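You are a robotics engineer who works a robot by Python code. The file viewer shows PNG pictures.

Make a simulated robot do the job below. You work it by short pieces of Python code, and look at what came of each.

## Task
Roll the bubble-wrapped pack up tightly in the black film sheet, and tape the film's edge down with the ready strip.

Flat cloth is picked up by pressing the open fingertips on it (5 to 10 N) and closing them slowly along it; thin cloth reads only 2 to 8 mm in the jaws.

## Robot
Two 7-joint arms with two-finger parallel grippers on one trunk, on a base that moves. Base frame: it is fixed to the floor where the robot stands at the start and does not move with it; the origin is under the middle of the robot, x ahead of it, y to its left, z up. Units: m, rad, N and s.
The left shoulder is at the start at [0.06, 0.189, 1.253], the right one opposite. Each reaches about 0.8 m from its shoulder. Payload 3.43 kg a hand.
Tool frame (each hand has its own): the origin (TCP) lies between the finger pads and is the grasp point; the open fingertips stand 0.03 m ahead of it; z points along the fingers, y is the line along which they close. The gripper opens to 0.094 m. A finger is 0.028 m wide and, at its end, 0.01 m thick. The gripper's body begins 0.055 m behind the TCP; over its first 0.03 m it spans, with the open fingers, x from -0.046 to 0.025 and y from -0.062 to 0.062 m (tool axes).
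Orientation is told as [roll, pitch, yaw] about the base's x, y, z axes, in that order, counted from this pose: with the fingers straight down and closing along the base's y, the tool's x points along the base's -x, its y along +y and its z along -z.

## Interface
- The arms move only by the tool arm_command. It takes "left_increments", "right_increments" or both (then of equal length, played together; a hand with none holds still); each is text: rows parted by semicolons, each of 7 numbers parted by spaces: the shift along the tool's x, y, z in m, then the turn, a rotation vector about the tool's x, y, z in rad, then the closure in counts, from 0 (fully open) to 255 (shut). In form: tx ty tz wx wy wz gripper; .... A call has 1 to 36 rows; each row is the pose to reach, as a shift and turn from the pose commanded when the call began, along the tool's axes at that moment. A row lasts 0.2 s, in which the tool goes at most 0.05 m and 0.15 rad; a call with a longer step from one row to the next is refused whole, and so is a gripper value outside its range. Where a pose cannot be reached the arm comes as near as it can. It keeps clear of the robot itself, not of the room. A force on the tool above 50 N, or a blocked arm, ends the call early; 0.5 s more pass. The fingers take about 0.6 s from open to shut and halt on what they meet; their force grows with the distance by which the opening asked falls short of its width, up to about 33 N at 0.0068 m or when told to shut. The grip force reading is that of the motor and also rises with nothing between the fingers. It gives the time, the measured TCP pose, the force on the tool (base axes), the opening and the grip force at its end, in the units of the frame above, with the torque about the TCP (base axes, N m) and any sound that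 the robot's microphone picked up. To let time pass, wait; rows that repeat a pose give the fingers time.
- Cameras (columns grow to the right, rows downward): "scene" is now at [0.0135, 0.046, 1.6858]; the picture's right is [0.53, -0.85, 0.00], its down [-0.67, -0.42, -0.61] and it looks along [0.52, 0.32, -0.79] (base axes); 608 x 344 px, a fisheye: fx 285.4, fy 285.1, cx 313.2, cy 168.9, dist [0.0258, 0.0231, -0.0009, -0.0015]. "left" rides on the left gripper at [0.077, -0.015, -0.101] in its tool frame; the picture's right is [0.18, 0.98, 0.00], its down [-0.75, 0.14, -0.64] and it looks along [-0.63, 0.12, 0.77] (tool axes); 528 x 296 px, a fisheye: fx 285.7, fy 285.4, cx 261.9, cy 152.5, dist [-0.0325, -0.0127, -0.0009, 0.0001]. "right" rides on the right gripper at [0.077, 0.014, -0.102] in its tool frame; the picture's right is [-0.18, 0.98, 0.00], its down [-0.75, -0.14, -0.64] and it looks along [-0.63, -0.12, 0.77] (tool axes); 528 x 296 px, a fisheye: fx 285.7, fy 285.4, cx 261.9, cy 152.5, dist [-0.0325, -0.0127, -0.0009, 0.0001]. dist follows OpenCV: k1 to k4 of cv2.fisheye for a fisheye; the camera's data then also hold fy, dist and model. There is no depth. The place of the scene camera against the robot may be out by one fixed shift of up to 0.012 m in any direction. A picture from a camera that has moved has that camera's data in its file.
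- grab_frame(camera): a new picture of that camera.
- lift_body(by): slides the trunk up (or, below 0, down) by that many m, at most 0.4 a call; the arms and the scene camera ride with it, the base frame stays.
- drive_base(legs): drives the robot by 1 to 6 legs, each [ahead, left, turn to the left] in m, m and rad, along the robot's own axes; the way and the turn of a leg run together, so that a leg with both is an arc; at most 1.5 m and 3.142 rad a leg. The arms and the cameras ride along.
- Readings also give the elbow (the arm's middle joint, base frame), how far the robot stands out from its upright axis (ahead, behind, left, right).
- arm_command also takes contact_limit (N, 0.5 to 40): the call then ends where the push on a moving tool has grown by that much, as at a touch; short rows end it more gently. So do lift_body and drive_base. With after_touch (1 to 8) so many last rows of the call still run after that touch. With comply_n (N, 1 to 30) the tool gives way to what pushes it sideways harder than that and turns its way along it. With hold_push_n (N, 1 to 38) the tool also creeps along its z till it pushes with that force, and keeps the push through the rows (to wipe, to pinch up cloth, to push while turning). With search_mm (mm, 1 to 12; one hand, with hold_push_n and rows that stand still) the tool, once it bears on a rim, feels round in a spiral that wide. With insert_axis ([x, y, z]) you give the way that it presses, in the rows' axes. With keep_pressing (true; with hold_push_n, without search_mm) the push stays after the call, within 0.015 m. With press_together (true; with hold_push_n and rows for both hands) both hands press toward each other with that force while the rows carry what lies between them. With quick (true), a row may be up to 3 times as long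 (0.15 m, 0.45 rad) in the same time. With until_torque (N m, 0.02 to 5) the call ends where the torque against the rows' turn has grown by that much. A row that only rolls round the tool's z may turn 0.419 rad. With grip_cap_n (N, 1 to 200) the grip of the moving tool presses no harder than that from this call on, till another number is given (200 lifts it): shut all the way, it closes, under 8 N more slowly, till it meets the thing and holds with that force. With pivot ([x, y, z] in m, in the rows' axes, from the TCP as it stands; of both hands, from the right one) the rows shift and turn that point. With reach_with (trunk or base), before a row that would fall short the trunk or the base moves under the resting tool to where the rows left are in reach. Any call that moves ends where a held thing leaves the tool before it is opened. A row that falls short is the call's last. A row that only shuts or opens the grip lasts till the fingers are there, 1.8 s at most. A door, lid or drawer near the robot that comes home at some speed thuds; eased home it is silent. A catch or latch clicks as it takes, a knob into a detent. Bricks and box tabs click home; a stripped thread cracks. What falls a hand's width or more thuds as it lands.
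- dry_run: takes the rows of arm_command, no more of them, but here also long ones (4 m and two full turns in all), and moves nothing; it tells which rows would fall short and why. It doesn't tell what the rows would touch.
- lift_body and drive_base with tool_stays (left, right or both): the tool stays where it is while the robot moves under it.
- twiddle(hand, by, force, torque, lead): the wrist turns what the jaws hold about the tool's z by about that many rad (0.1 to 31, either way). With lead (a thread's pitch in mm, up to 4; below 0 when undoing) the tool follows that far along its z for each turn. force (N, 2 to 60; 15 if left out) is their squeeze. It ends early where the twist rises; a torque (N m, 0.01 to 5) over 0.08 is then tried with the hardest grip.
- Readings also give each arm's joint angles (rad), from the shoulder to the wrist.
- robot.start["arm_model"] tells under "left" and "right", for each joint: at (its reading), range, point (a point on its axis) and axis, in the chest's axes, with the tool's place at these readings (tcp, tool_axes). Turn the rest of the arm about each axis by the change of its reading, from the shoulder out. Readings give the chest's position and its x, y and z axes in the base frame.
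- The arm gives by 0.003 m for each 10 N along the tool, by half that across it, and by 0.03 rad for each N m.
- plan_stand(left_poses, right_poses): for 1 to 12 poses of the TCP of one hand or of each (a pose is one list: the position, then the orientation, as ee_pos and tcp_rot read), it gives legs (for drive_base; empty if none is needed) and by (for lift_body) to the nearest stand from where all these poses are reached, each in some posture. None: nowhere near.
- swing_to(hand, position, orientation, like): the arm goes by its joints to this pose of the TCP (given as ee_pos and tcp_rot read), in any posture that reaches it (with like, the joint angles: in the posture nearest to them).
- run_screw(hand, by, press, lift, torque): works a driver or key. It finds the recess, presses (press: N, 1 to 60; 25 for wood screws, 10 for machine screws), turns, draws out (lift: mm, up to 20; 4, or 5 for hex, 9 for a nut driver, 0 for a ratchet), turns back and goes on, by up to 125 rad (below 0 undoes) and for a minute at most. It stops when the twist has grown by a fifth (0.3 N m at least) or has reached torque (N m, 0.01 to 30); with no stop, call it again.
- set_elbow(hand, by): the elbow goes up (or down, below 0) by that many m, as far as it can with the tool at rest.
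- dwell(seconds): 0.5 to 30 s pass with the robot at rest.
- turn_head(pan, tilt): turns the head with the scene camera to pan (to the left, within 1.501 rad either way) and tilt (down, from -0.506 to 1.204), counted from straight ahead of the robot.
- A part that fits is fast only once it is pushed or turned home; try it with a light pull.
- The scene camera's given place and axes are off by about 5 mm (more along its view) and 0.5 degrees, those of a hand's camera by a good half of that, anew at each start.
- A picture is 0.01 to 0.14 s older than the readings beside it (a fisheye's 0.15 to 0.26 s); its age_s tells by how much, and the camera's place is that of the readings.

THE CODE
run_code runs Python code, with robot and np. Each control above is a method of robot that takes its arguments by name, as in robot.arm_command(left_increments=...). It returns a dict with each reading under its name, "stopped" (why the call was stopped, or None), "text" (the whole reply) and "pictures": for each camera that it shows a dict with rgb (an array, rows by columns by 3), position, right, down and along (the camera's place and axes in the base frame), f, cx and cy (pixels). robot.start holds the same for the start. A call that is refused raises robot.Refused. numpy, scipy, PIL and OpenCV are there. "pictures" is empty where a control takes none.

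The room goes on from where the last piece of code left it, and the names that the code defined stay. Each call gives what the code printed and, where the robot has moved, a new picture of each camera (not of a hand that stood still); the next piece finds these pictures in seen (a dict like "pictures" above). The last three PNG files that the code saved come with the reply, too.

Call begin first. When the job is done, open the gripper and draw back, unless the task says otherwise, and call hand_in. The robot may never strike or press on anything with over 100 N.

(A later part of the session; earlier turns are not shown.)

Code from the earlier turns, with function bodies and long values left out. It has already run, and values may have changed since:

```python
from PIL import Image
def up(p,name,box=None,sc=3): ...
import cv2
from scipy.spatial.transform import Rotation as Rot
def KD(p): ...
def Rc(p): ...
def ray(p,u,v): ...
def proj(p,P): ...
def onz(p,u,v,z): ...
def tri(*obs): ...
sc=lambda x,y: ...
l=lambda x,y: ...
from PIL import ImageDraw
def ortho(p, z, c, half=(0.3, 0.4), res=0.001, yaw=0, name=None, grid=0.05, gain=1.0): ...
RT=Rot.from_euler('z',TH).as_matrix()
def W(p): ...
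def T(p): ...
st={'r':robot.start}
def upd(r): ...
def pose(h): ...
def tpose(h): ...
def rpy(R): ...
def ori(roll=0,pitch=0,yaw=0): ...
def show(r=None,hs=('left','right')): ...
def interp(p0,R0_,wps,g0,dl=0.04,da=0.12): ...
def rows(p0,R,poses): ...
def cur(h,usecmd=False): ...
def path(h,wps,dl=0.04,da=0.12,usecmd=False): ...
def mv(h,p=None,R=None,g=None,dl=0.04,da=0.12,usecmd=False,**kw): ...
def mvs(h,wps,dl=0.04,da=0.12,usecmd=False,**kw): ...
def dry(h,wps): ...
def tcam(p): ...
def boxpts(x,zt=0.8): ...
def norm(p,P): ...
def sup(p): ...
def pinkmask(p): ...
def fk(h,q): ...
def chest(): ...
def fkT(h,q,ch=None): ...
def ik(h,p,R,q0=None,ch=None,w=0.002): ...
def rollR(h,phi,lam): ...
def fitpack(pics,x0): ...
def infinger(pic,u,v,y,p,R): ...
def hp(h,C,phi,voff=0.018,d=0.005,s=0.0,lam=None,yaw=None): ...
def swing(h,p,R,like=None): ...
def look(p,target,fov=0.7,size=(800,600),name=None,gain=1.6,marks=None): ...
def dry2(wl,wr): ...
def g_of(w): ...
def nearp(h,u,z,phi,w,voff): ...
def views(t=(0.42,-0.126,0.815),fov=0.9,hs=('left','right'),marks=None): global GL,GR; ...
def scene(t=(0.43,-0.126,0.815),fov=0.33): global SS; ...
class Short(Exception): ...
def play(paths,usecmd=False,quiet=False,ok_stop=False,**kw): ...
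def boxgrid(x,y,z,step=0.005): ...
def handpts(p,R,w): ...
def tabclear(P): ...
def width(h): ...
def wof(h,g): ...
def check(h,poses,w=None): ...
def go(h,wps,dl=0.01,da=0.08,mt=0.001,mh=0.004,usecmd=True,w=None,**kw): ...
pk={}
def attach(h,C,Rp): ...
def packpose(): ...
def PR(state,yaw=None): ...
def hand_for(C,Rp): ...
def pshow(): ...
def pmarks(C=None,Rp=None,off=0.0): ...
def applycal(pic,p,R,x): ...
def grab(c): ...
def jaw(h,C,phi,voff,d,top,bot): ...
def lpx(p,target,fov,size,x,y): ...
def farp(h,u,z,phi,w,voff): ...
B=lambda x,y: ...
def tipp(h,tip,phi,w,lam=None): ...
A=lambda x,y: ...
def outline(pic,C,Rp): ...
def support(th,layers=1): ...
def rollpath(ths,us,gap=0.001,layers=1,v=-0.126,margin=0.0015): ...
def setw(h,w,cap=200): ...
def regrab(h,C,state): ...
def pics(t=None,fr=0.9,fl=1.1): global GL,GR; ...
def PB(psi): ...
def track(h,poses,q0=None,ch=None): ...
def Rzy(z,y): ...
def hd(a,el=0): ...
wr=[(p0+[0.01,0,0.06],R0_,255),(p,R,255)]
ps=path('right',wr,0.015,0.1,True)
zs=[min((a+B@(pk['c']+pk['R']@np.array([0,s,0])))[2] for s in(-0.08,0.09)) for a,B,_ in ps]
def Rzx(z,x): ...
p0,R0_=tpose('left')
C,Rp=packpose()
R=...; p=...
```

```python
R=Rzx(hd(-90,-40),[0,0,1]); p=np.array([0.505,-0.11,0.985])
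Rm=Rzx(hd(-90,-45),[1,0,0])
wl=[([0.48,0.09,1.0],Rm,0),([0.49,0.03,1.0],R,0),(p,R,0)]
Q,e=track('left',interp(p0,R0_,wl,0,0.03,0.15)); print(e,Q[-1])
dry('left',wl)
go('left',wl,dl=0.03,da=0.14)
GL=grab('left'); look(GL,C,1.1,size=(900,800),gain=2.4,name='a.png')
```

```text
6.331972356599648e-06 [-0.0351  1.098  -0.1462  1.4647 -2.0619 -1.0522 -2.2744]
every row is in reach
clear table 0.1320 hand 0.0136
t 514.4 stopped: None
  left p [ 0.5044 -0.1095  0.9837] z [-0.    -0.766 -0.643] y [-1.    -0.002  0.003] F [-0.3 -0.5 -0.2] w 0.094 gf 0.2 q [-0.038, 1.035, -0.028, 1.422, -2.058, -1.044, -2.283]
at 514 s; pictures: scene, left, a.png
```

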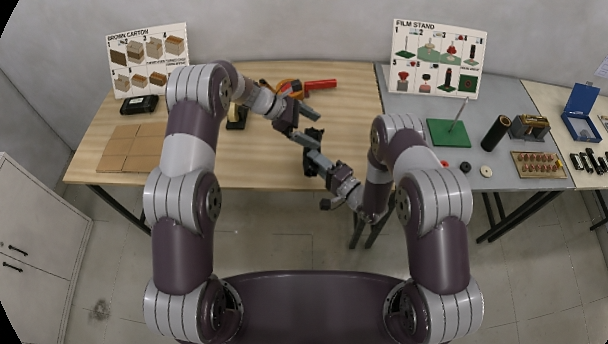

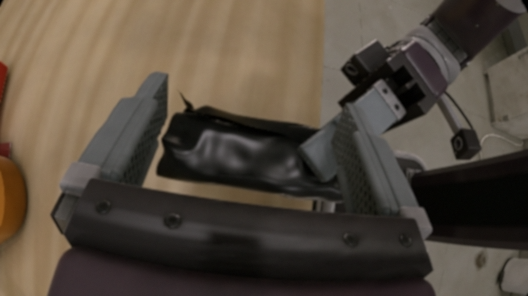

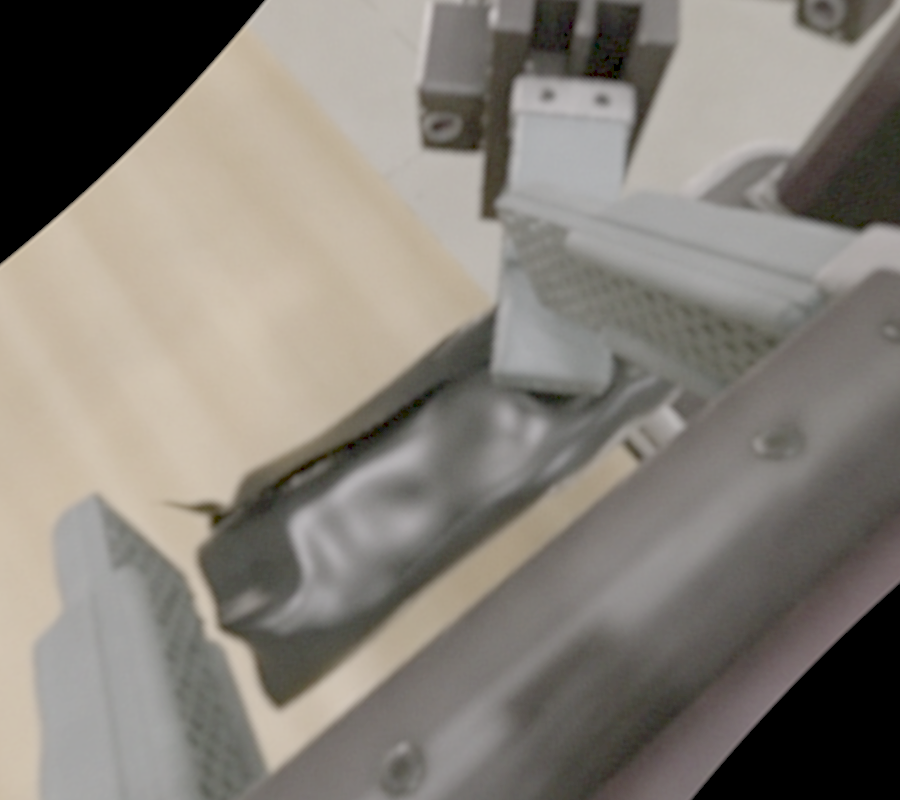

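```python
def top(pic,z,c,half=0.1,res=0.00025,gain=2.4,marks=None,name=None):
    n=int(2*half/res); a=(np.arange(n)-n/2)*res
    Vv,Uu=np.meshgrid(c[1]-a,c[0]-a)
    P=np.stack([Uu,Vv,np.full_like(Uu,z)],-1); uv=proj(pic,P).astype(np.float32)
    im=cv2.remap(pic['rgb'],uv[...,0],uv[...,1],cv2.INTER_CUBIC); im=Image.fromarray((255*(im/255.)**(1/gain)).astype(np.uint8)); d=ImageDraw.Draw(im)
    px=lambda u,v:(n/2-(v-c[1])/res,n/2-(u-c[0])/res)
    for k in range(-20,21):
        u=round(c[0]/0.02)*0.02+k*0.02; v=round(c[1]/0.02)*0.02+k*0.02
        x,y=px(u,v); d.line([(0,y),(12,y)],fill=(255,0,0)); d.text((14,y-5),'%.2f'%u,fill=(255,0,0)); d.line([(x,0),(x,12)],fill=(255,0,0)); d.text((x-12,14),'%.2f'%v,fill=(255,0,0))
    for M in marks or []: d.line([px(m[0],m[1]) for m in M],fill=(0,255,0))
    if name: im.save(name)
    return im
def prect(C=None,Rp=None):
    if C is None: C,Rp=packpose()
    return [np.array([[-1,-1],[1,-1],[1,1],[-1,1],[-1,-1]])*[0.0205,0.0575]@Rp[:,:2].T+C]
C,Rp=packpose(); SS=grab('scene')
a=top(GL,0.920,C+[0.01,0,0],marks=prect()); b=top(SS,0.920,C+[0.01,0,0],marks=prect())
Image.fromarray(np.hstack([np.array(a),np.array(b)])).save('a.png')
```

```text
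at 514 s; pictures: a.png
```

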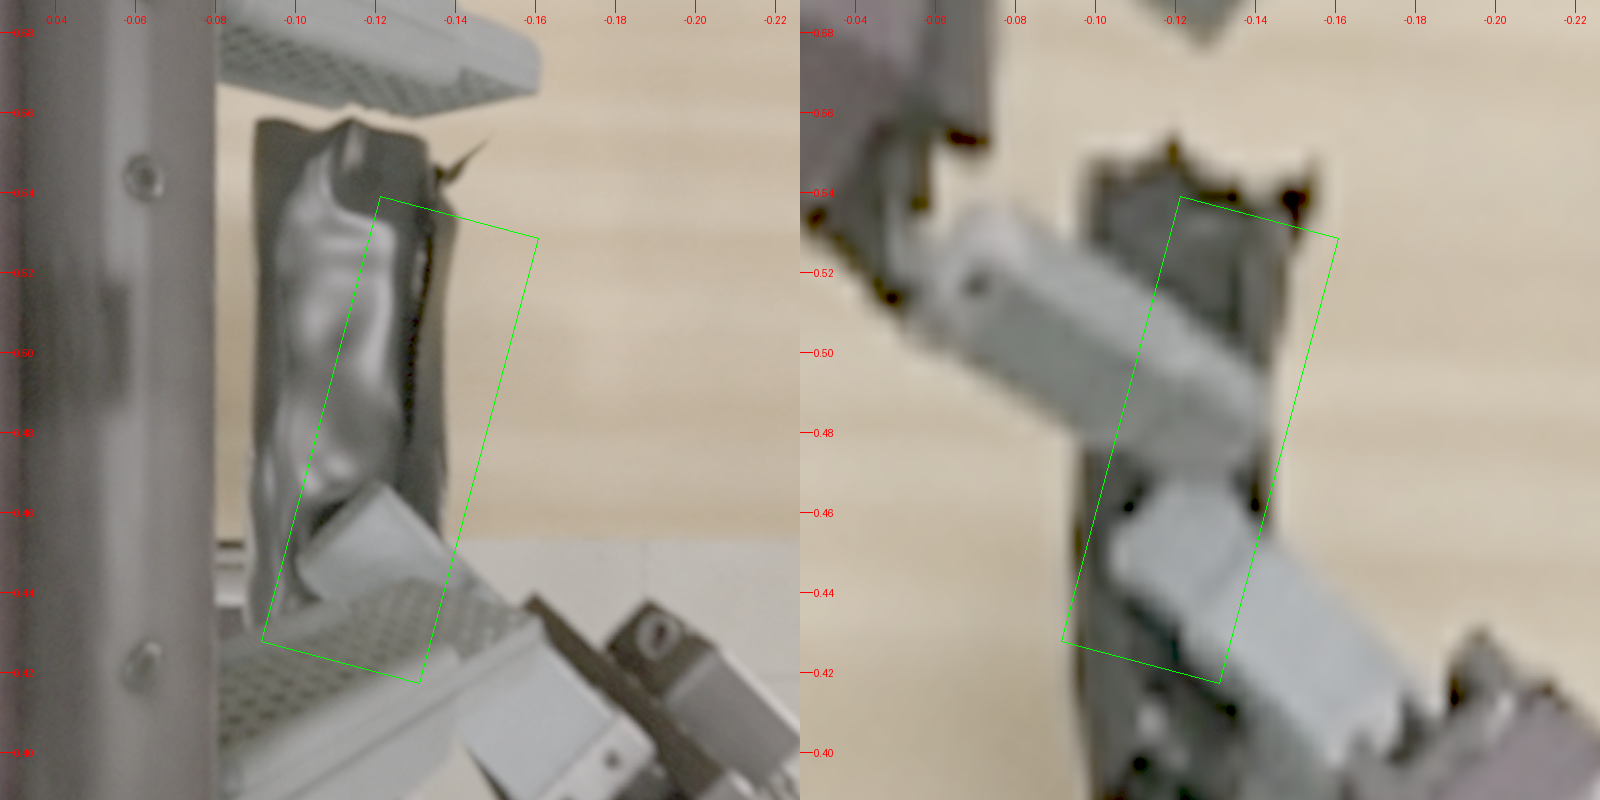

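```python
attach('right',[0.475,-0.114,0.909],PB(89))
S1=np.array([0.797,0.161,0.929]); es=np.array([0.623,0,0.783]); ns=np.array([-0.783,0,0.623])
def sgrip(alpha=0,back=0.0,over=0.014):
    a=np.radians(alpha); z=-np.cos(a)*np.array([0,1.,0])-np.sin(a)*es
    R=Rzy(z,ns); tip=S1+(0.014-over)*es+np.array([0,-0.014,0])
    return tip-(0.03+back)*z,R
def P6(p,R): return [float(x) for x in W(p)]+[float(x) for x in rpy(RT@R)]
for al in (0,-15,20):
    print(al,robot.plan_stand(left_poses=[P6(*sgrip(al)),P6(*sgrip(al,0.05))]))
print(sgrip())
c0,C0=chest(); print(c0,C0.round(3))
for hdg in (0,-15,-30):
  for cu in (0.08,0.12,0.16):
    for cv in (0.0,0.15,0.3):
      out=[]
      for cz in (1.0,1.1,1.2):
        ch=(np.array([cu,cv,cz]),Rot.from_euler('z',np.radians(hdg)).as_matrix())
        q,e=ik('left',*sgrip(),q0=[0.2,1.4,0,0.8,-1.8,-1.6,-1.5],ch=ch,w=0.0003); out.append(round(e,3))
      print(hdg,cu,cv,out,q.round(2))
```

```text
0 {'stopped': None, 'text': 'legs: [[0.45, 0.15, 0.0]]\nby: 0.0', 'legs': [[0.45, 0.15, 0.0]], 'by': 0.0, 'pictures': {}}
-15 {'stopped': None, 'text': 'legs: [[0.45, 0.15, 0.0]]\nby: 0.0', 'legs': [[0.45, 0.15, 0.0]], 'by': 0.0, 'pictures': {}}
20 {'stopped': None, 'text': 'legs: [[0.45, 0.15, 0.0]]\nby: 0.0', 'legs': [[0.45, 0.15, 0.0]], 'by': 0.0, 'pictures': {}}
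(array([0.797, 0.177, 0.929]), array([[ 0.6226, -0.7825, -0.    ],
       [-0.    ,  0.    , -1.    ],
       [ 0.7825,  0.6226, -0.    ]]))
[-0.0479 -0.1277  1.1602] [[ 1.    -0.007  0.002]
 [ 0.007  1.     0.   ]
 [-0.002 -0.     1.   ]]
0 0.08 0.0 [np.float64(0.068), np.float64(0.08), np.float64(0.101)] [ 0.3   1.95 -0.21  0.34 -1.67 -1.47 -1.42]
0 0.08 0.15 [np.float64(0.049), np.float64(0.062), np.float64(0.084)] [ 0.06  1.96 -0.21  0.34 -1.56 -1.33 -1.42]
0 0.08 0.3 [np.float64(0.055), np.float64(0.068), np.float64(0.091)] [-0.19  1.96 -0.21  0.34 -1.43 -1.1  -1.43]
0 0.12 0.0 [np.float64(0.041), np.float64(0.054), np.float64(0.077)] [ 0.32  1.97 -0.21  0.34 -1.7  -1.57 -1.44]
0 0.12 0.15 [np.float64(0.021), np.float64(0.035), np.float64(0.058)] [ 0.07  1.98 -0.21  0.34 -1.58 -1.42 -1.44]
0 0.12 0.3 [np.float64(0.027), np.float64(0.04), np.float64(0.064)] [-0.19  1.98 -0.21  0.34 -1.44 -1.19 -1.45]
0 0.16 0.0 [np.float64(0.015), np.float64(0.028), np.float64(0.052)] [ 0.34  1.99 -0.21  0.34 -1.73 -1.67 -1.46]
0 0.16 0.15 [np.float64(0.0), np.float64(0.008), np.float64(0.033)] [ 0.08  2.01 -0.21  0.34 -1.6  -1.52 -1.47]
0 0.16 0.3 [np.float64(0.0), np.float64(0.013), np.float64(0.038)] [-0.19  2.   -0.21  0.34 -1.45 -1.28 -1.47]
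-15 0.08 0.0 [np.float64(0.042), np.float64(0.055), np.float64(0.077)] [ 0.62  1.97 -0.21  0.34 -1.72 -1.6  -1.44]
-15 0.08 0.15 [np.float64(0.018), np.float64(0.031), np.float64(0.055)] [ 0.37  1.99 -0.21  0.34 -1.6  -1.47 -1.44]
-15 0.08 0.3 [np.float64(0.02), np.float64(0.033), np.float64(0.057)] [ 0.11  1.99 -0.21  0.34 -1.46 -1.24 -1.45]
-15 0.12 0.0 [np.float64(0.015), np.float64(0.029), np.float64(0.053)] [ 0.64  1.99 -0.21  0.34 -1.75 -1.7  -1.47]
-15 0.12 0.15 [np.float64(0.0), np.float64(0.005), np.float64(0.03)] [ 0.38  2.01 -0.21  0.34 -1.62 -1.56 -1.47]
-15 0.12 0.3 [np.float64(0.0), np.float64(0.006), np.float64(0.032)] [ 0.11  2.01 -0.21  0.34 -1.47 -1.33 -1.47]
-15 0.16 0.0 [np.float64(0.0), np.float64(0.004), np.float64(0.029)] [ 0.66  2.01 -0.21  0.34 -1.78 -1.8  -1.5 ]
-15 0.16 0.15 [np.float64(0.0), np.float64(0.0), np.float64(0.005)] [ 0.39  2.04 -0.21  0.34 -1.64 -1.66 -1.5 ]
-15 0.16 0.3 [np.float64(0.0), np.float64(0.0), np.float64(0.007)] [ 0.1   2.04 -0.21  0.34 -1.48 -1.42 -1.5 ]
-30 0.08 0.0 [np.float64(0.025), np.float64(0.038), np.float64(0.062)] [ 0.95  1.98 -0.21  0.34 -1.77 -1.72 -1.47]
-30 0.08 0.15 [np.float64(0.0), np.float64(0.008), np.float64(0.033)] [ 0.7   2.01 -0.21  0.34 -1.65 -1.6  -1.47]
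-30 0.08 0.3 [np.float64(0.0), np.float64(0.004), np.float64(0.029)] [ 0.43  2.01 -0.21  0.34 -1.51 -1.39 -1.47]
-30 0.12 0.0 [np.float64(0.0), np.float64(0.013), np.float64(0.038)] [ 0.98  2.   -0.21  0.34 -1.8  -1.82 -1.5 ]
-30 0.12 0.15 [np.float64(0.0), np.float64(0.0), np.float64(0.008)] [ 0.71  2.04 -0.21  0.34 -1.67 -1.69 -1.5 ]
-30 0.12 0.3 [np.float64(0.0), np.float64(0.0), np.float64(0.004)] [ 0.43  2.04 -0.21  0.34 -1.51 -1.48 -1.5 ]
-30 0.16 0.0 [np.float64(0.0), np.float64(0.0), np.float64(0.015)] [ 1.    2.03 -0.21  0.34 -1.84 -1.91 -1.53]
-30 0.16 0.15 [np.float64(0.0), np.float64(0.0), np.float64(0.0)] [ 0.72  1.68  0.08  0.71 -1.73 -1.69 -1.81]
-30 0.16 0.3 [np.float64(0.0), np.float64(0.0), np.float64(0.0)] [ 0.42  1.64  0.12  0.76 -1.49 -1.51 -1.84]
at 514 s; pictures: scene
```

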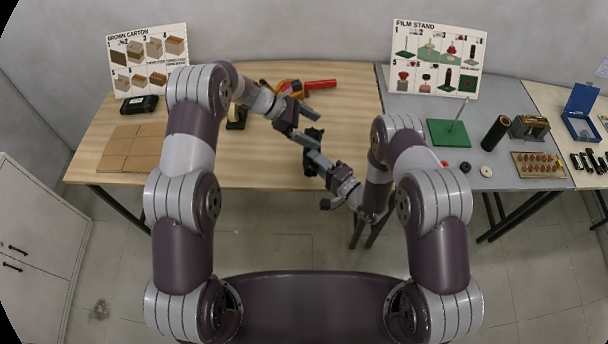

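```python
p0,R0_=cur('left',True)
cam=np.array([0.077,-0.015,-0.101]); al=np.array([-0.63,0.12,0.77])
cands=[]
for z,x in [(hd(-90,-60),[1,0,0]),(hd(-120,-60),[1,0,0]),(hd(0,-90),[1,0,0]),(hd(-90,-45),[1,1,0.5])]:
    R=Rzx(z,x); p=np.array([0.30,0.22,1.0])
    wl=[([0.49,0.03,1.02],R0_,0),(p,R,0)]
    Q,e=track('left',interp(p0,R0_,wl,0,0.03,0.15)); print(round(e,4),Q[-1].round(2),'cam',(p+R@cam).round(3),'al',(R@al).round(2)); cands.append(wl)
```

```text
0.0 [ 0.73  0.65  0.01  1.93 -2.67 -0.97 -1.09] cam [0.377 0.283 1.08 ] al [-0.63 -0.49 -0.61]
0.0149 [ 0.64  0.82 -0.21  1.93 -2.84 -1.09 -0.9 ] cam [0.4   0.269 1.064] al [-0.8  -0.37 -0.47]
0.0251 [ 0.57  0.57 -0.21  2.35 -2.84 -0.4  -0.85] cam [0.377 0.235 1.101] al [-0.63 -0.12 -0.77]
0.0 [ 0.8   0.8  -0.01  1.8  -2.59 -1.23 -0.84] cam [0.368 0.32  1.043] al [-0.55 -0.77 -0.32]
at 514 s; pictures: none, as the robot has not moved
```

```python
wl=cands[0]
dry('left',wl); go('left',wl,dl=0.04,da=0.14)
GL=grab('left'); look(GL,[0,-0.127,0.6],1.7,size=(900,900),gain=1.6,name='a.png',marks=[np.array([[u,-0.127,0],[u,-0.127,1.2]]) for u in(-0.048,0.052,0.152,0.252)]+[np.array([[-0.05,-0.127,z],[0.25,-0.127,z]]) for z in (0.3,0.8,1.0)])
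```

```text
every row is in reach
clear table 0.1526 hand 0.0315
t 518.7 stopped: None
  left p [0.3003 0.2207 1.0004] z [-0.001 -0.501 -0.865] y [ 0.004 -0.865  0.501] F [ 0.3  0.2 -0.2] w 0.094 gf 0.0 q [0.724, 0.62, 0.059, 1.92, -2.672, -0.967, -1.08]
at 519 s; pictures: scene, left, a.png
```

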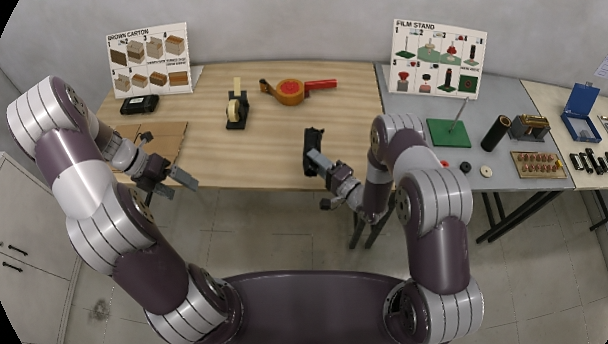

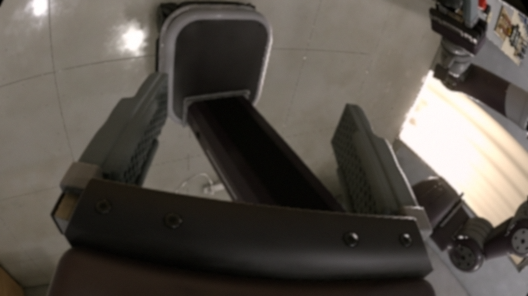

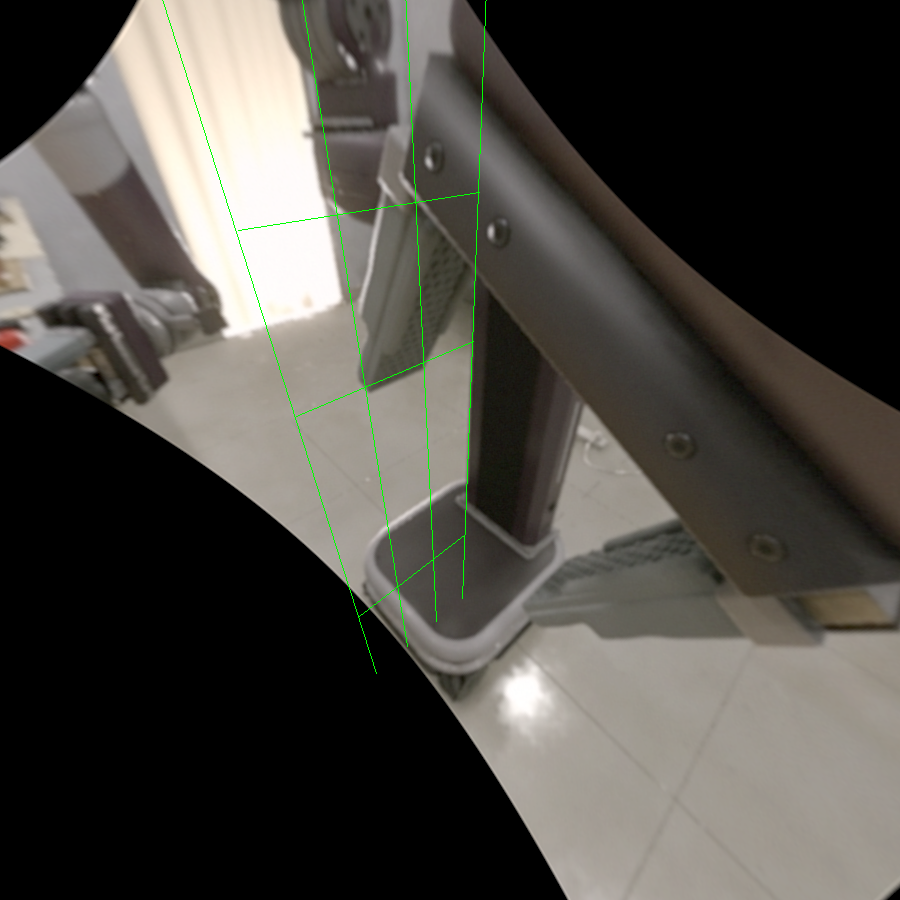

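```python
for cu in (0.22,0.26):
  for cv in (0.03,0.10):
    for cz in (1.10,1.16):
        ch=(np.array([cu,cv,cz]),np.eye(3))
        q,e=ik('left',*sgrip(),q0=[0.2,1.4,0.2,1.0,-1.8,-1.6,-1.5],ch=ch,w=0.0003)
        q2,e2=ik('left',*sgrip(0,0.07),q0=q,ch=ch,w=0.0003)
        p,R,_=hand_for([cu+0.42,cv-0.20,0.92],PB(89))
        q3,e3=ik('right',p,R,ch=ch,w=0.0003)
        print(cu,cv,cz,round(e,3),q.round(2),round(e2,3),q2.round(2),'R',round(e3,3),q3.round(2))
SS=grab('scene')
top(SS,0.80,np.array([0.65,0.1,0]),half=0.5,res=0.001,gain=1.3,name='a.png')
```

```text
0.22 0.03 1.1 0.0 [ 0.31  1.5   0.06  0.74 -1.78 -1.8  -1.64] 0.0 [ 0.42  1.86 -0.21  0.34 -1.75 -1.96 -1.36] R 0.0 [ 0.77  0.86  0.59  1.94 -1.56 -1.58  1.33]
0.22 0.03 1.16 0.0 [ 0.31  1.84 -0.1   0.46 -1.75 -1.82 -1.55] 0.015 [ 0.43  1.96 -0.21  0.34 -1.79 -1.89 -1.45] R 0.0 [ 0.77  1.06  0.61  1.76 -1.56 -1.58  1.29]
0.22 0.1 1.1 0.0 [ 0.18  1.39  0.13  0.87 -1.7  -1.69 -1.72] 0.0 [ 0.31  1.49  0.06  0.74 -1.78 -1.8  -1.64] R 0.0 [ 0.77  0.86  0.59  1.94 -1.56 -1.58  1.33]
0.22 0.1 1.16 0.0 [ 0.18  1.64  0.05  0.67 -1.7  -1.7  -1.7 ] 0.0 [ 0.31  1.84 -0.1   0.46 -1.75 -1.82 -1.54] R 0.0 [ 0.77  1.06  0.61  1.76 -1.56 -1.58  1.29]
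0.26 0.03 1.1 0.0 [ 0.33  1.29  0.2   1.   -1.84 -1.77 -1.84] 0.0 [ 0.46  1.42  0.11  0.82 -1.9  -1.89 -1.74] R 0.0 [ 0.77  0.86  0.59  1.94 -1.56 -1.58  1.33]
0.26 0.03 1.16 0.0 [ 0.33  1.51  0.15  0.82 -1.84 -1.77 -1.84] 0.0 [ 0.46  1.69  0.02  0.61 -1.89 -1.9  -1.7 ] R 0.0 [ 0.77  1.06  0.61  1.76 -1.56 -1.58  1.29]
0.26 0.1 1.1 0.0 [ 0.19  1.22  0.25  1.09 -1.73 -1.68 -1.9 ] 0.0 [ 0.33  1.29  0.21  0.99 -1.84 -1.77 -1.84] R 0.0 [ 0.77  0.86  0.59  1.94 -1.56 -1.58  1.33]
0.26 0.1 1.16 0.0 [ 0.19  1.42  0.22  0.93 -1.73 -1.68 -1.91] 0.0 [ 0.33  1.51  0.16  0.82 -1.84 -1.77 -1.84] R 0.0 [ 0.77  1.06  0.61  1.76 -1.56 -1.58  1.29]
at 519 s; pictures: a.png
```

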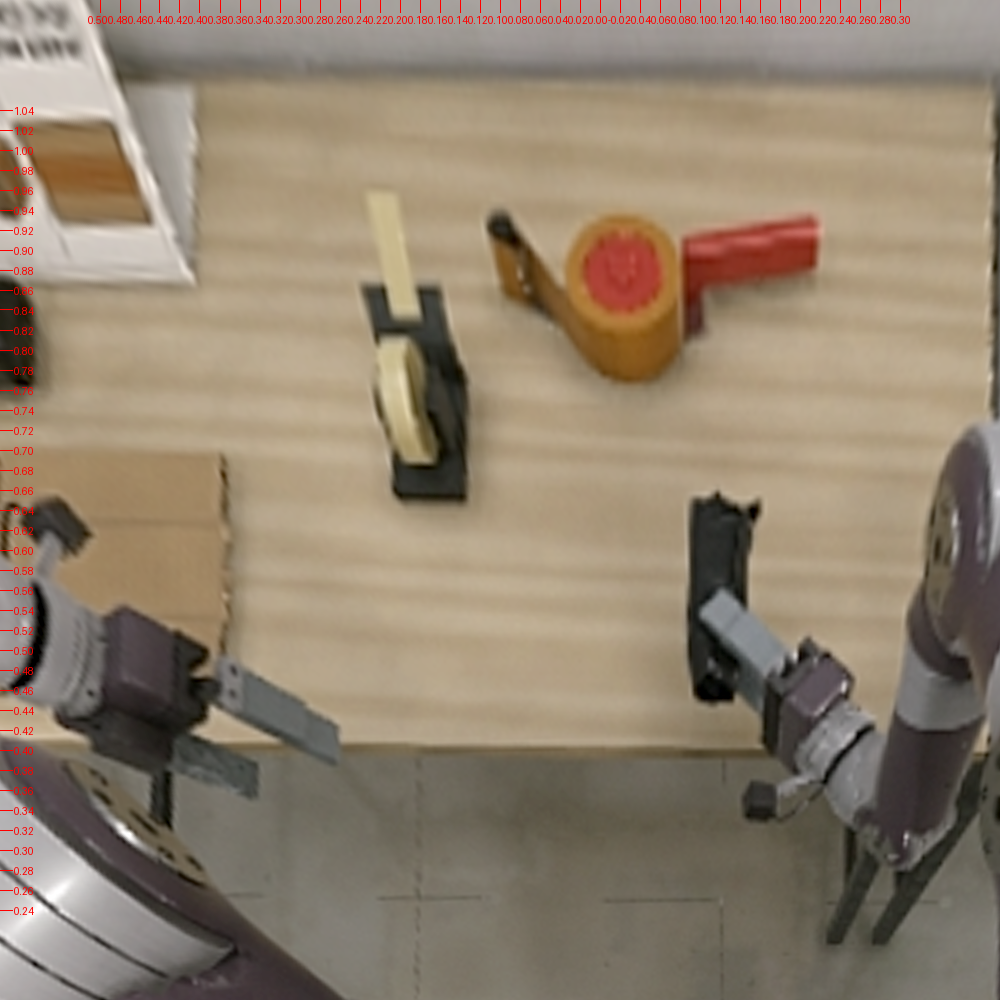

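```python
r=upd(robot.drive_base(legs=[[0.10,0.235,-0.007]],tool_stays='right')); cmd={'left':None,'right':None}
show(); print(chest()[0],r['robot x, y, heading']); pshow()
```

```text
t 524.5 stopped: None
  left p [0.3995 0.4584 1.0014] z [-0.003 -0.501 -0.865] y [ 0.001 -0.865  0.501] F [-0.9  0.4  0. ] w 0.094 gf 0.1 q [0.724, 0.621, 0.058, 1.918, -2.672, -0.969, -1.08]
  right p [ 0.4387 -0.1289  0.9096] z [0.701 0.713 0.003] y [-0.001 -0.004  1.   ] F [-0.1  0.2  0.1] w 0.031 gf 8.3 q [0.827, 1.098, 0.59, 1.674, -1.616, -1.564, 1.353]
[0.0506 0.1118 1.1616] [0.0052, 0.1239, 0.402]
pack [ 0.4756 -0.1101  0.9093] axis [ 0.9999 -0.0115 -0.0021] state 3.7
at 524 s; pictures: scene, right, left
```

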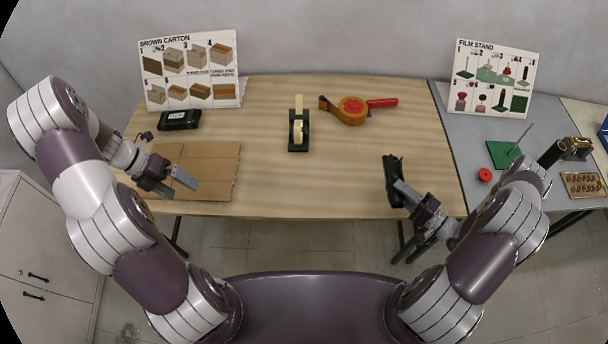

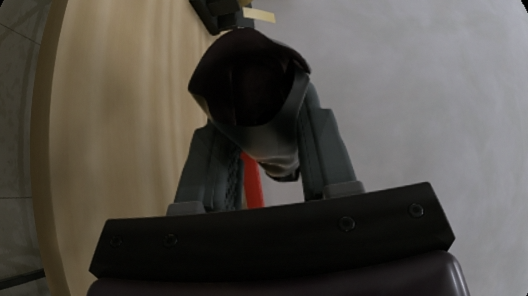

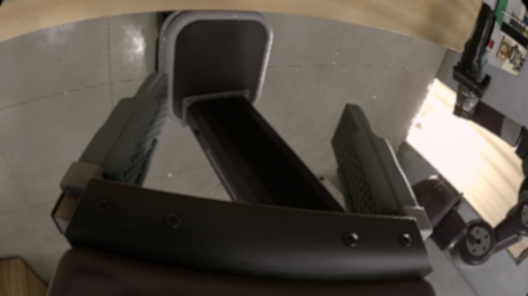

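```python
r=upd(robot.drive_base(legs=[[0.20,0.0,0.0]])); cmd={'left':None,'right':None}
show(); print(chest()[0],r['robot x, y, heading']); pshow()
p0,R0_=tpose('left')
wl=[([0.68,0.38,1.04],Rzy(hd(-90,-25),[-1,0,0.3]),g_of(0.04)),(sgrip(0,0.09)[0]+[-0.01,0,0.02],sgrip()[1],g_of(0.04))]
Q,e=track('left',interp(p0,R0_,wl,0,0.03,0.15)); print(e,Q.round(2)[::2]); dry('left',wl)
```

```text
t 531.3 stopped: None
  left p [0.6009 0.4572 1.0014] z [-0.004 -0.501 -0.865] y [-0.001 -0.865  0.501] F [-0.7 -0.  -0.4] w 0.094 gf 0.1 q [0.724, 0.62, 0.058, 1.918, -2.672, -0.969, -1.08]
  right p [ 0.6393 -0.1304  0.9091] z [0.703 0.711 0.001] y [ 0.002 -0.004  1.   ] F [ 0.1  0.1 -0.7] w 0.031 gf 7.7 q [0.827, 1.098, 0.59, 1.674, -1.616, -1.564, 1.353]
[0.2511 0.1119 1.1618] [0.1875, 0.2005, 0.402]
pack [ 0.6762 -0.1117  0.9087] axis [ 0.9999 -0.0144 -0.0049] state 3.2
1.224120949839411e-05 [[ 0.73  0.64  0.06  1.9  -2.61 -1.   -1.24]
 [ 0.73  0.66  0.07  1.86 -2.49 -1.09 -1.55]
 [ 0.71  0.71  0.07  1.81 -2.41 -1.2  -1.83]
 [ 0.68  0.77  0.07  1.73 -2.36 -1.33 -2.07]
 [ 0.64  0.85  0.06  1.64 -2.32 -1.46 -2.29]
 [ 0.58  0.97  0.05  1.53 -2.26 -1.56 -2.33]
 [ 0.5   1.13  0.04  1.39 -2.14 -1.63 -2.2 ]
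 [ 0.42  1.32  0.01  1.23 -2.01 -1.7  -2.05]
 [ 0.34  1.53 -0.04  1.01 -1.85 -1.77 -1.86]]
every row is in reach
at 531 s; pictures: scene, right, left
```

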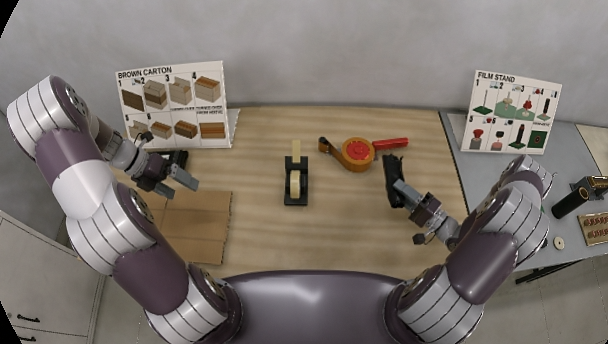

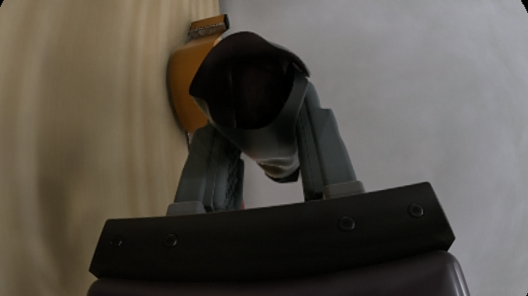

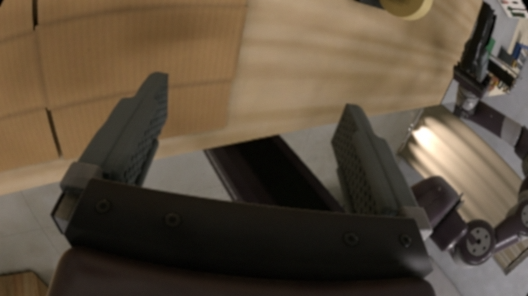

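```python
S_old=SS; SS=grab('scene')
```

```text
at 531 s; pictures: none, as the robot has not moved
```

```python
print('card bottom',tri((S_old,192,91),(SS,231,147)),'top',tri((S_old,186,22),(SS,222,61)))
go('left',wl[:1],dl=0.03,da=0.14)
G1=grab('left')
Smid=S1-0.03*es
def smarks(S1=None):
    S1=globals()['S1'] if S1 is None else S1
    return [np.array([S1+[0,0.012,0],S1-[0,0.012,0],S1-0.069*es-[0,0.012,0],S1-0.069*es+[0,0.012,0],S1+[0,0.012,0]])]
a=look(G1,Smid,0.5,size=(700,700),marks=smarks()); b=look(SS,Smid,0.25,size=(700,700),marks=smarks())
Image.fromarray(np.hstack([np.array(a),np.array(b)])).save('a.png')
```

```text
card bottom (array([0.8509, 0.3961, 0.8211]), [0.0013, 0.0013]) top (array([1.0167, 0.4035, 1.0635]), [0.0022, 0.0022])
clear table 0.1624 hand 0.4571
t 534.5 stopped: None
  left p [0.6786 0.3799 1.0388] z [ 0.004 -0.907 -0.422] y [-0.965 -0.114  0.237] F [ 0.  -0.4  0.5] w 0.0403 gf 0.1 q [0.623, 0.873, 0.075, 1.585, -2.313, -1.527, -2.393]
at 535 s; pictures: scene, left, a.png
```

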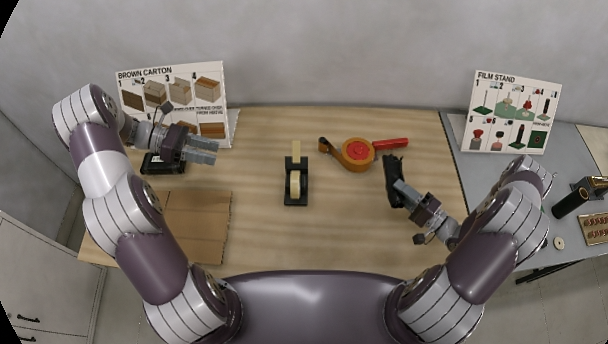

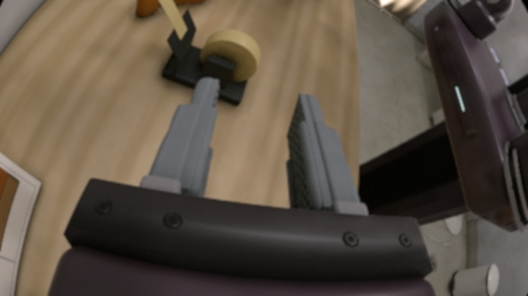

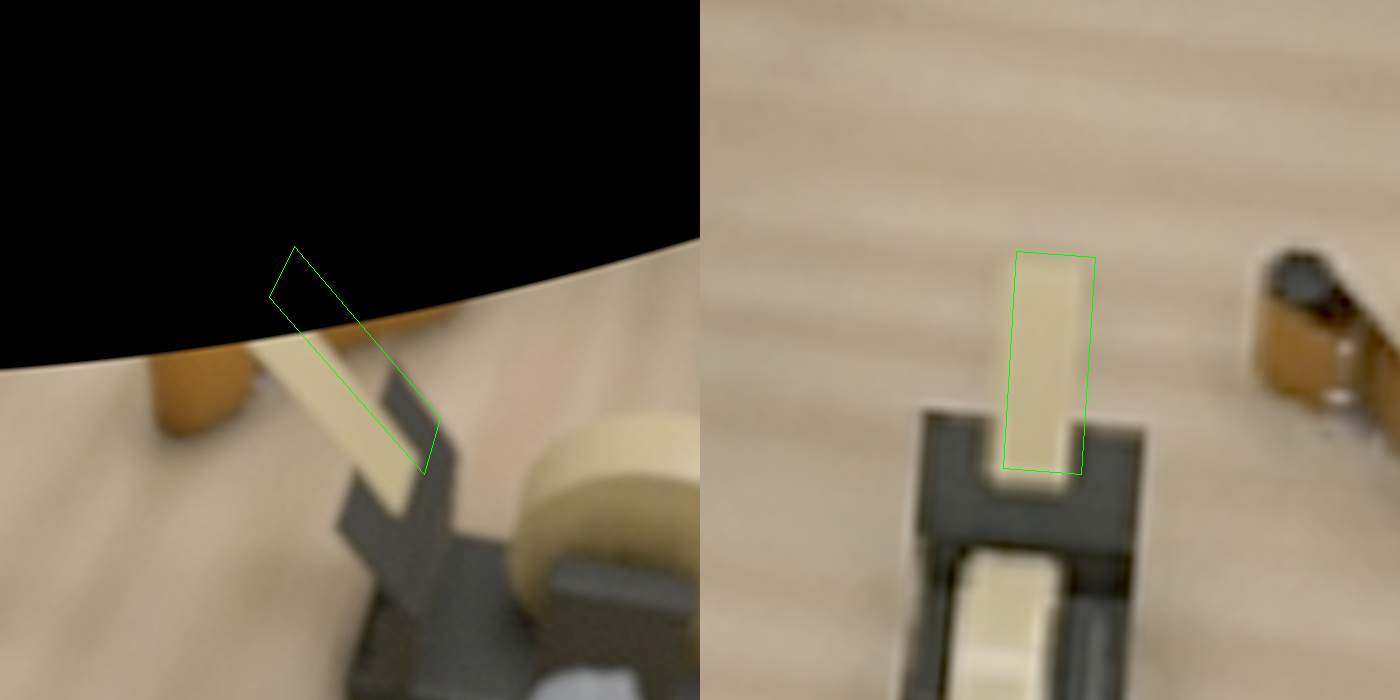

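```python
Rv=Rzy(hd(-75,-35),[-1,0,0.1])
wv=[([0.74,0.27,0.99],Rv,g_of(0.05))]
dry('left',wv); go('left',wv,dl=0.03,da=0.14); G2=grab('left')
wv=[(sgrip(0,0.07)[0]+[0,0,0.0],sgrip()[1],g_of(0.05))]
dry('left',wv); go('left',wv,dl=0.02,da=0.12); G3=grab('left')
a=look(G2,Smid,0.6,size=(700,700),marks=smarks()); b=look(G3,Smid,0.6,size=(700,700),marks=smarks())
Image.fromarray(np.hstack([np.array(a),np.array(b)])).save('a.png')
```

```text
every row is in reach
clear table 0.1594 hand 0.3393
t 536.1 stopped: None
  left p [0.7381 0.2689 0.9876] z [ 0.214 -0.79  -0.575] y [-0.974 -0.22  -0.059] F [ 1.1 -0.4 -0.4] w 0.0503 gf 0.0 q [0.328, 0.761, 0.208, 1.738, -1.913, -1.051, -2.709]
every row is in reach
clear table 0.0544 hand 0.3351
t 538.0 stopped: None
  left p [0.7958 0.2468 0.9267] z [-0.004 -1.     0.001] y [-0.783  0.004  0.622] F [0.5 0.1 0.9] w 0.0503 gf 0.0 q [0.3, 1.595, -0.016, 0.908, -1.817, -1.758, -1.841]
at 538 s; pictures: scene, left, a.png
```

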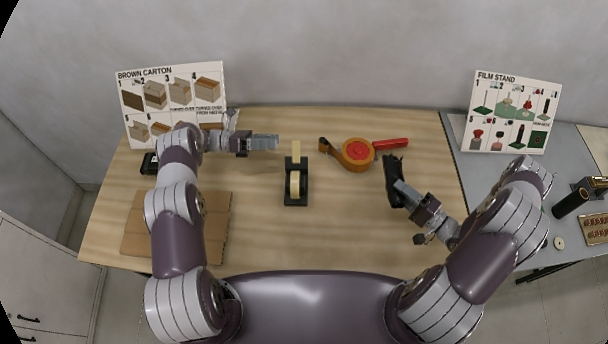

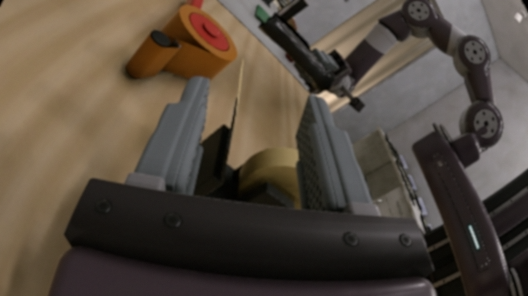

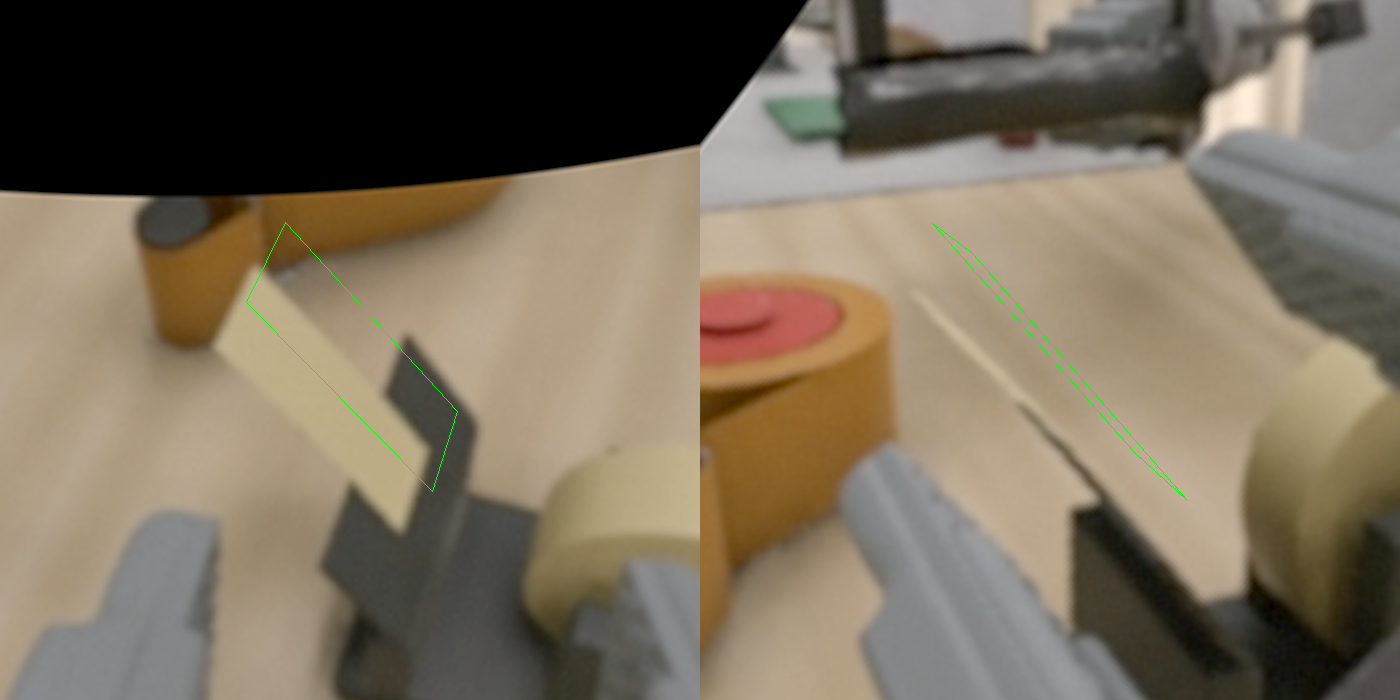

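```python
sz=(700,700)
o3,d1=ray(*lpx(G3,Smid,0.6,sz,210,287)); _,d2=ray(*lpx(G3,Smid,0.6,sz,365,445))
n=np.cross(d1,d2); n/=np.linalg.norm(n); n*=np.sign(n@ns); print('normal',n)
cs=[]
for x,y in [(256,264),(215,346),(430,451),(403,532)]:
    o,d=ray(*lpx(G2,Smid,0.6,sz,x,y)); X=o+d*((o3-o)@n)/(d@n); cs.append(X); print(X)
cs=np.array(cs); print('width',np.linalg.norm(cs[0]-cs[1]),np.linalg.norm(cs[2]-cs[3]),'len',np.linalg.norm(cs[0]-cs[2]),np.linalg.norm(cs[1]-cs[3]))
print(tri(lpx(G2,Smid,0.6,sz,256,264),lpx(G3,Smid,0.6,sz,210,287),lpx(SS,Smid,0.25,sz,380,260)))
print(tri(lpx(G2,Smid,0.6,sz,403,532),lpx(G1,Smid,0.5,sz,399,520),lpx(SS,Smid,0.25,sz,292,486)))
print(tri(lpx(G2,Smid,0.6,sz,430,451),lpx(G1,Smid,0.5,sz,417,461),lpx(SS,Smid,0.25,sz,367,490)))
```

```text
normal [-0.7664 -0.0016  0.6424]
[0.8028 0.1535 0.9183]
[0.8029 0.1782 0.9185]
[0.7585 0.1562 0.8655]
[0.7587 0.1807 0.8658]
width 0.024712928463422077 0.024445066048155856 len 0.06905875354879269 0.06887690939924797
(array([0.8031, 0.154 , 0.9189]), [0.0005, 0.0002, 0.0004])
(array([0.7594, 0.177 , 0.8584]), [0.0003, 0.0008, 0.0011])
(array([0.7591, 0.1532, 0.8598]), [0.0004, 0.0007, 0.001])
at 538 s; pictures: none, as the robot has not moved
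```

```python
S1=np.array([0.8029,0.166,0.9186]); es=np.array([0.642,-0.02,0.766]); es/=np.linalg.norm(es); ns=np.array([-0.766,0,0.642]); ns-=es*(ns@es); ns/=np.linalg.norm(ns)
ev=np.cross(ns,es); ev*=np.sign(ev[1]); print(ev)
def sgrip(back=0.0,over=0.013):
    R=Rzy(-ev,ns); tip=S1+(0.014-over)*es-0.014*ev
    return tip+(0.03+back)*ev,R
wv=[sgrip(0.045)+(g_of(0.03),),sgrip(0.0)+(g_of(0.03),)]
dry('left',wv); go('left',wv,dl=0.008,da=0.08,contact_limit=5)
G4=grab('left'); SS=grab('scene'); Smid=S1-0.02*es
a=look(G4,Smid,0.8,size=(700,700),marks=smarks()); b=look(SS,Smid,0.25,size=(700,700),marks=smarks())
Image.fromarray(np.hstack([np.array(a),np.array(b)])).save('a.png')
```

```text
[0.0129 0.9998 0.0153]
every row is in reach
clear table 0.0454 hand 0.2810
t 541.2 stopped: None
  left p [0.8045 0.1838 0.9174] z [-0.013 -1.    -0.017] y [-0.765 -0.001  0.645] F [ 0.4 -0.8  0.2] w 0.0304 gf 0.1 q [0.173, 1.587, 0.007, 0.92, -1.733, -1.669, -1.824]
at 541 s; pictures: scene, left, a.png
```

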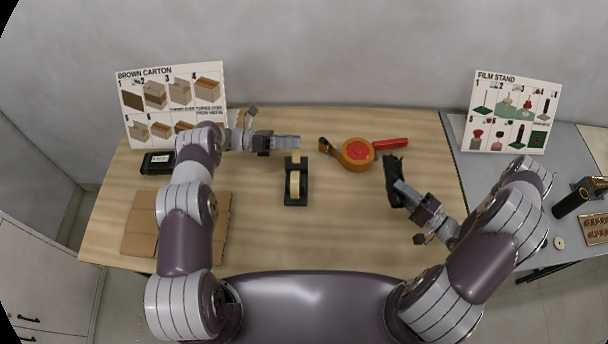

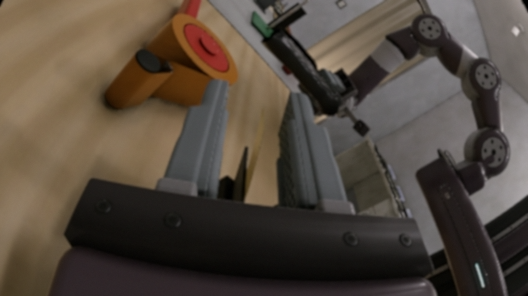

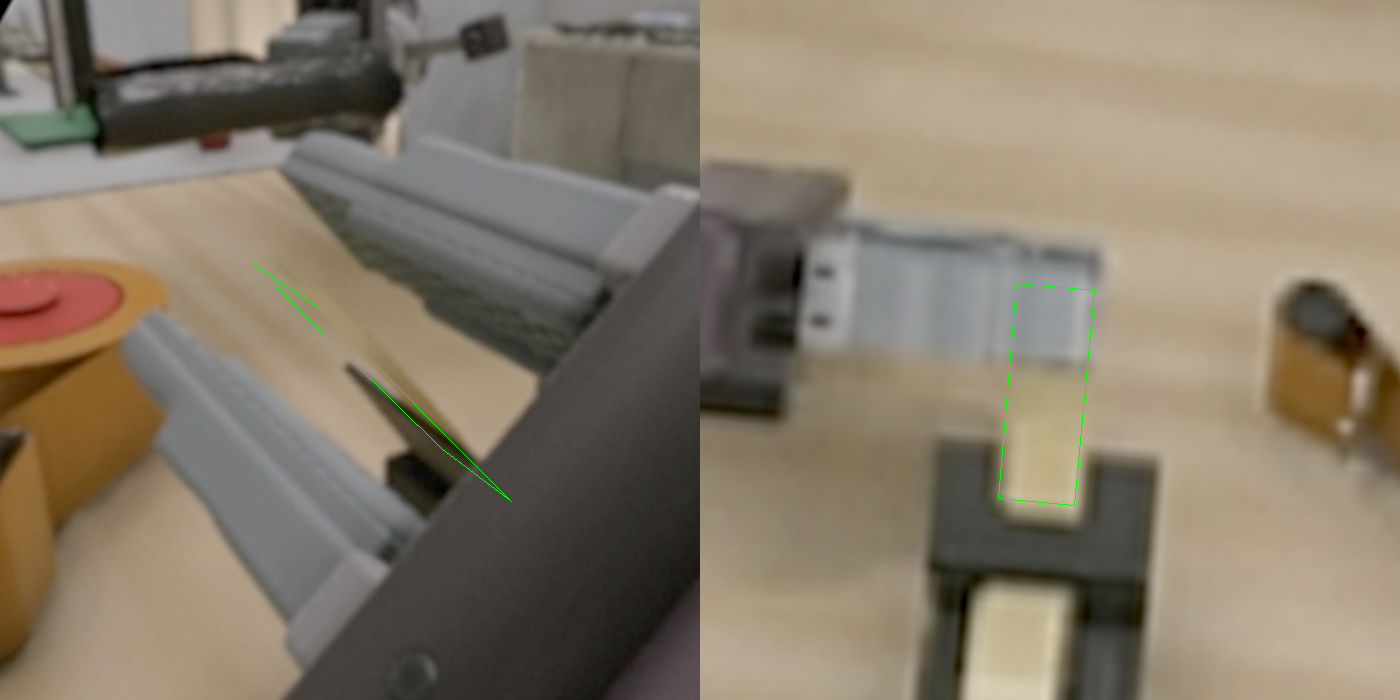

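```python
mv('left',None,None,255,usecmd=True,grip_cap_n=15); mv('left',None,None,255,usecmd=True)
Ga=grab('left')
setw('left',0.016)
Gb=grab('left')
a=look(Ga,Smid,0.6,size=(700,700)); b=look(Gb,Smid,0.6,size=(700,700))
Image.fromarray(np.hstack([np.array(a),np.array(b)])).save('a.png'); show(hs=('left',))
```

```text
t 543.5 stopped: None
  left p [0.8038 0.1834 0.9182] z [-0.013 -1.    -0.021] y [-0.763 -0.003  0.646] F [-2.6 -0.4  0.1] w 0.0014 gf 17.1 q [0.173, 1.58, 0.01, 0.927, -1.737, -1.665, -1.824]
  >> left_mean force: [-0.11, -0.24, -0.07]
  >> right_mean force: [-0.12, 0.13, -0.51]
t 543.8 stopped: None
  left p [0.8038 0.1834 0.9182] z [-0.013 -1.    -0.021] y [-0.763 -0.003  0.646] F [-2.  -1.1 -0.3] w 0.0014 gf 16.7 q [0.171, 1.58, 0.009, 0.925, -1.737, -1.665, -1.824]
  >> left_mean force: [-1.71, -1.87, -0.11]
  >> right_mean force: [-0.16, 0.05, -0.34]
left width 0.0154
t 544.4 stopped: None
  left p [0.8047 0.1827 0.9192] z [-0.015 -1.    -0.018] y [-0.766  0.     0.642] F [-0.4 -1.1 -0.5] w 0.0154 gf 0.1 q [0.173, 1.583, 0.009, 0.922, -1.735, -1.669, -1.826]
  >> left_mean force: [-1.08, -0.9, -1.37]
  >> right_mean force: [-0.02, 0.07, -0.93]
at 544 s; pictures: scene, left, a.png
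```

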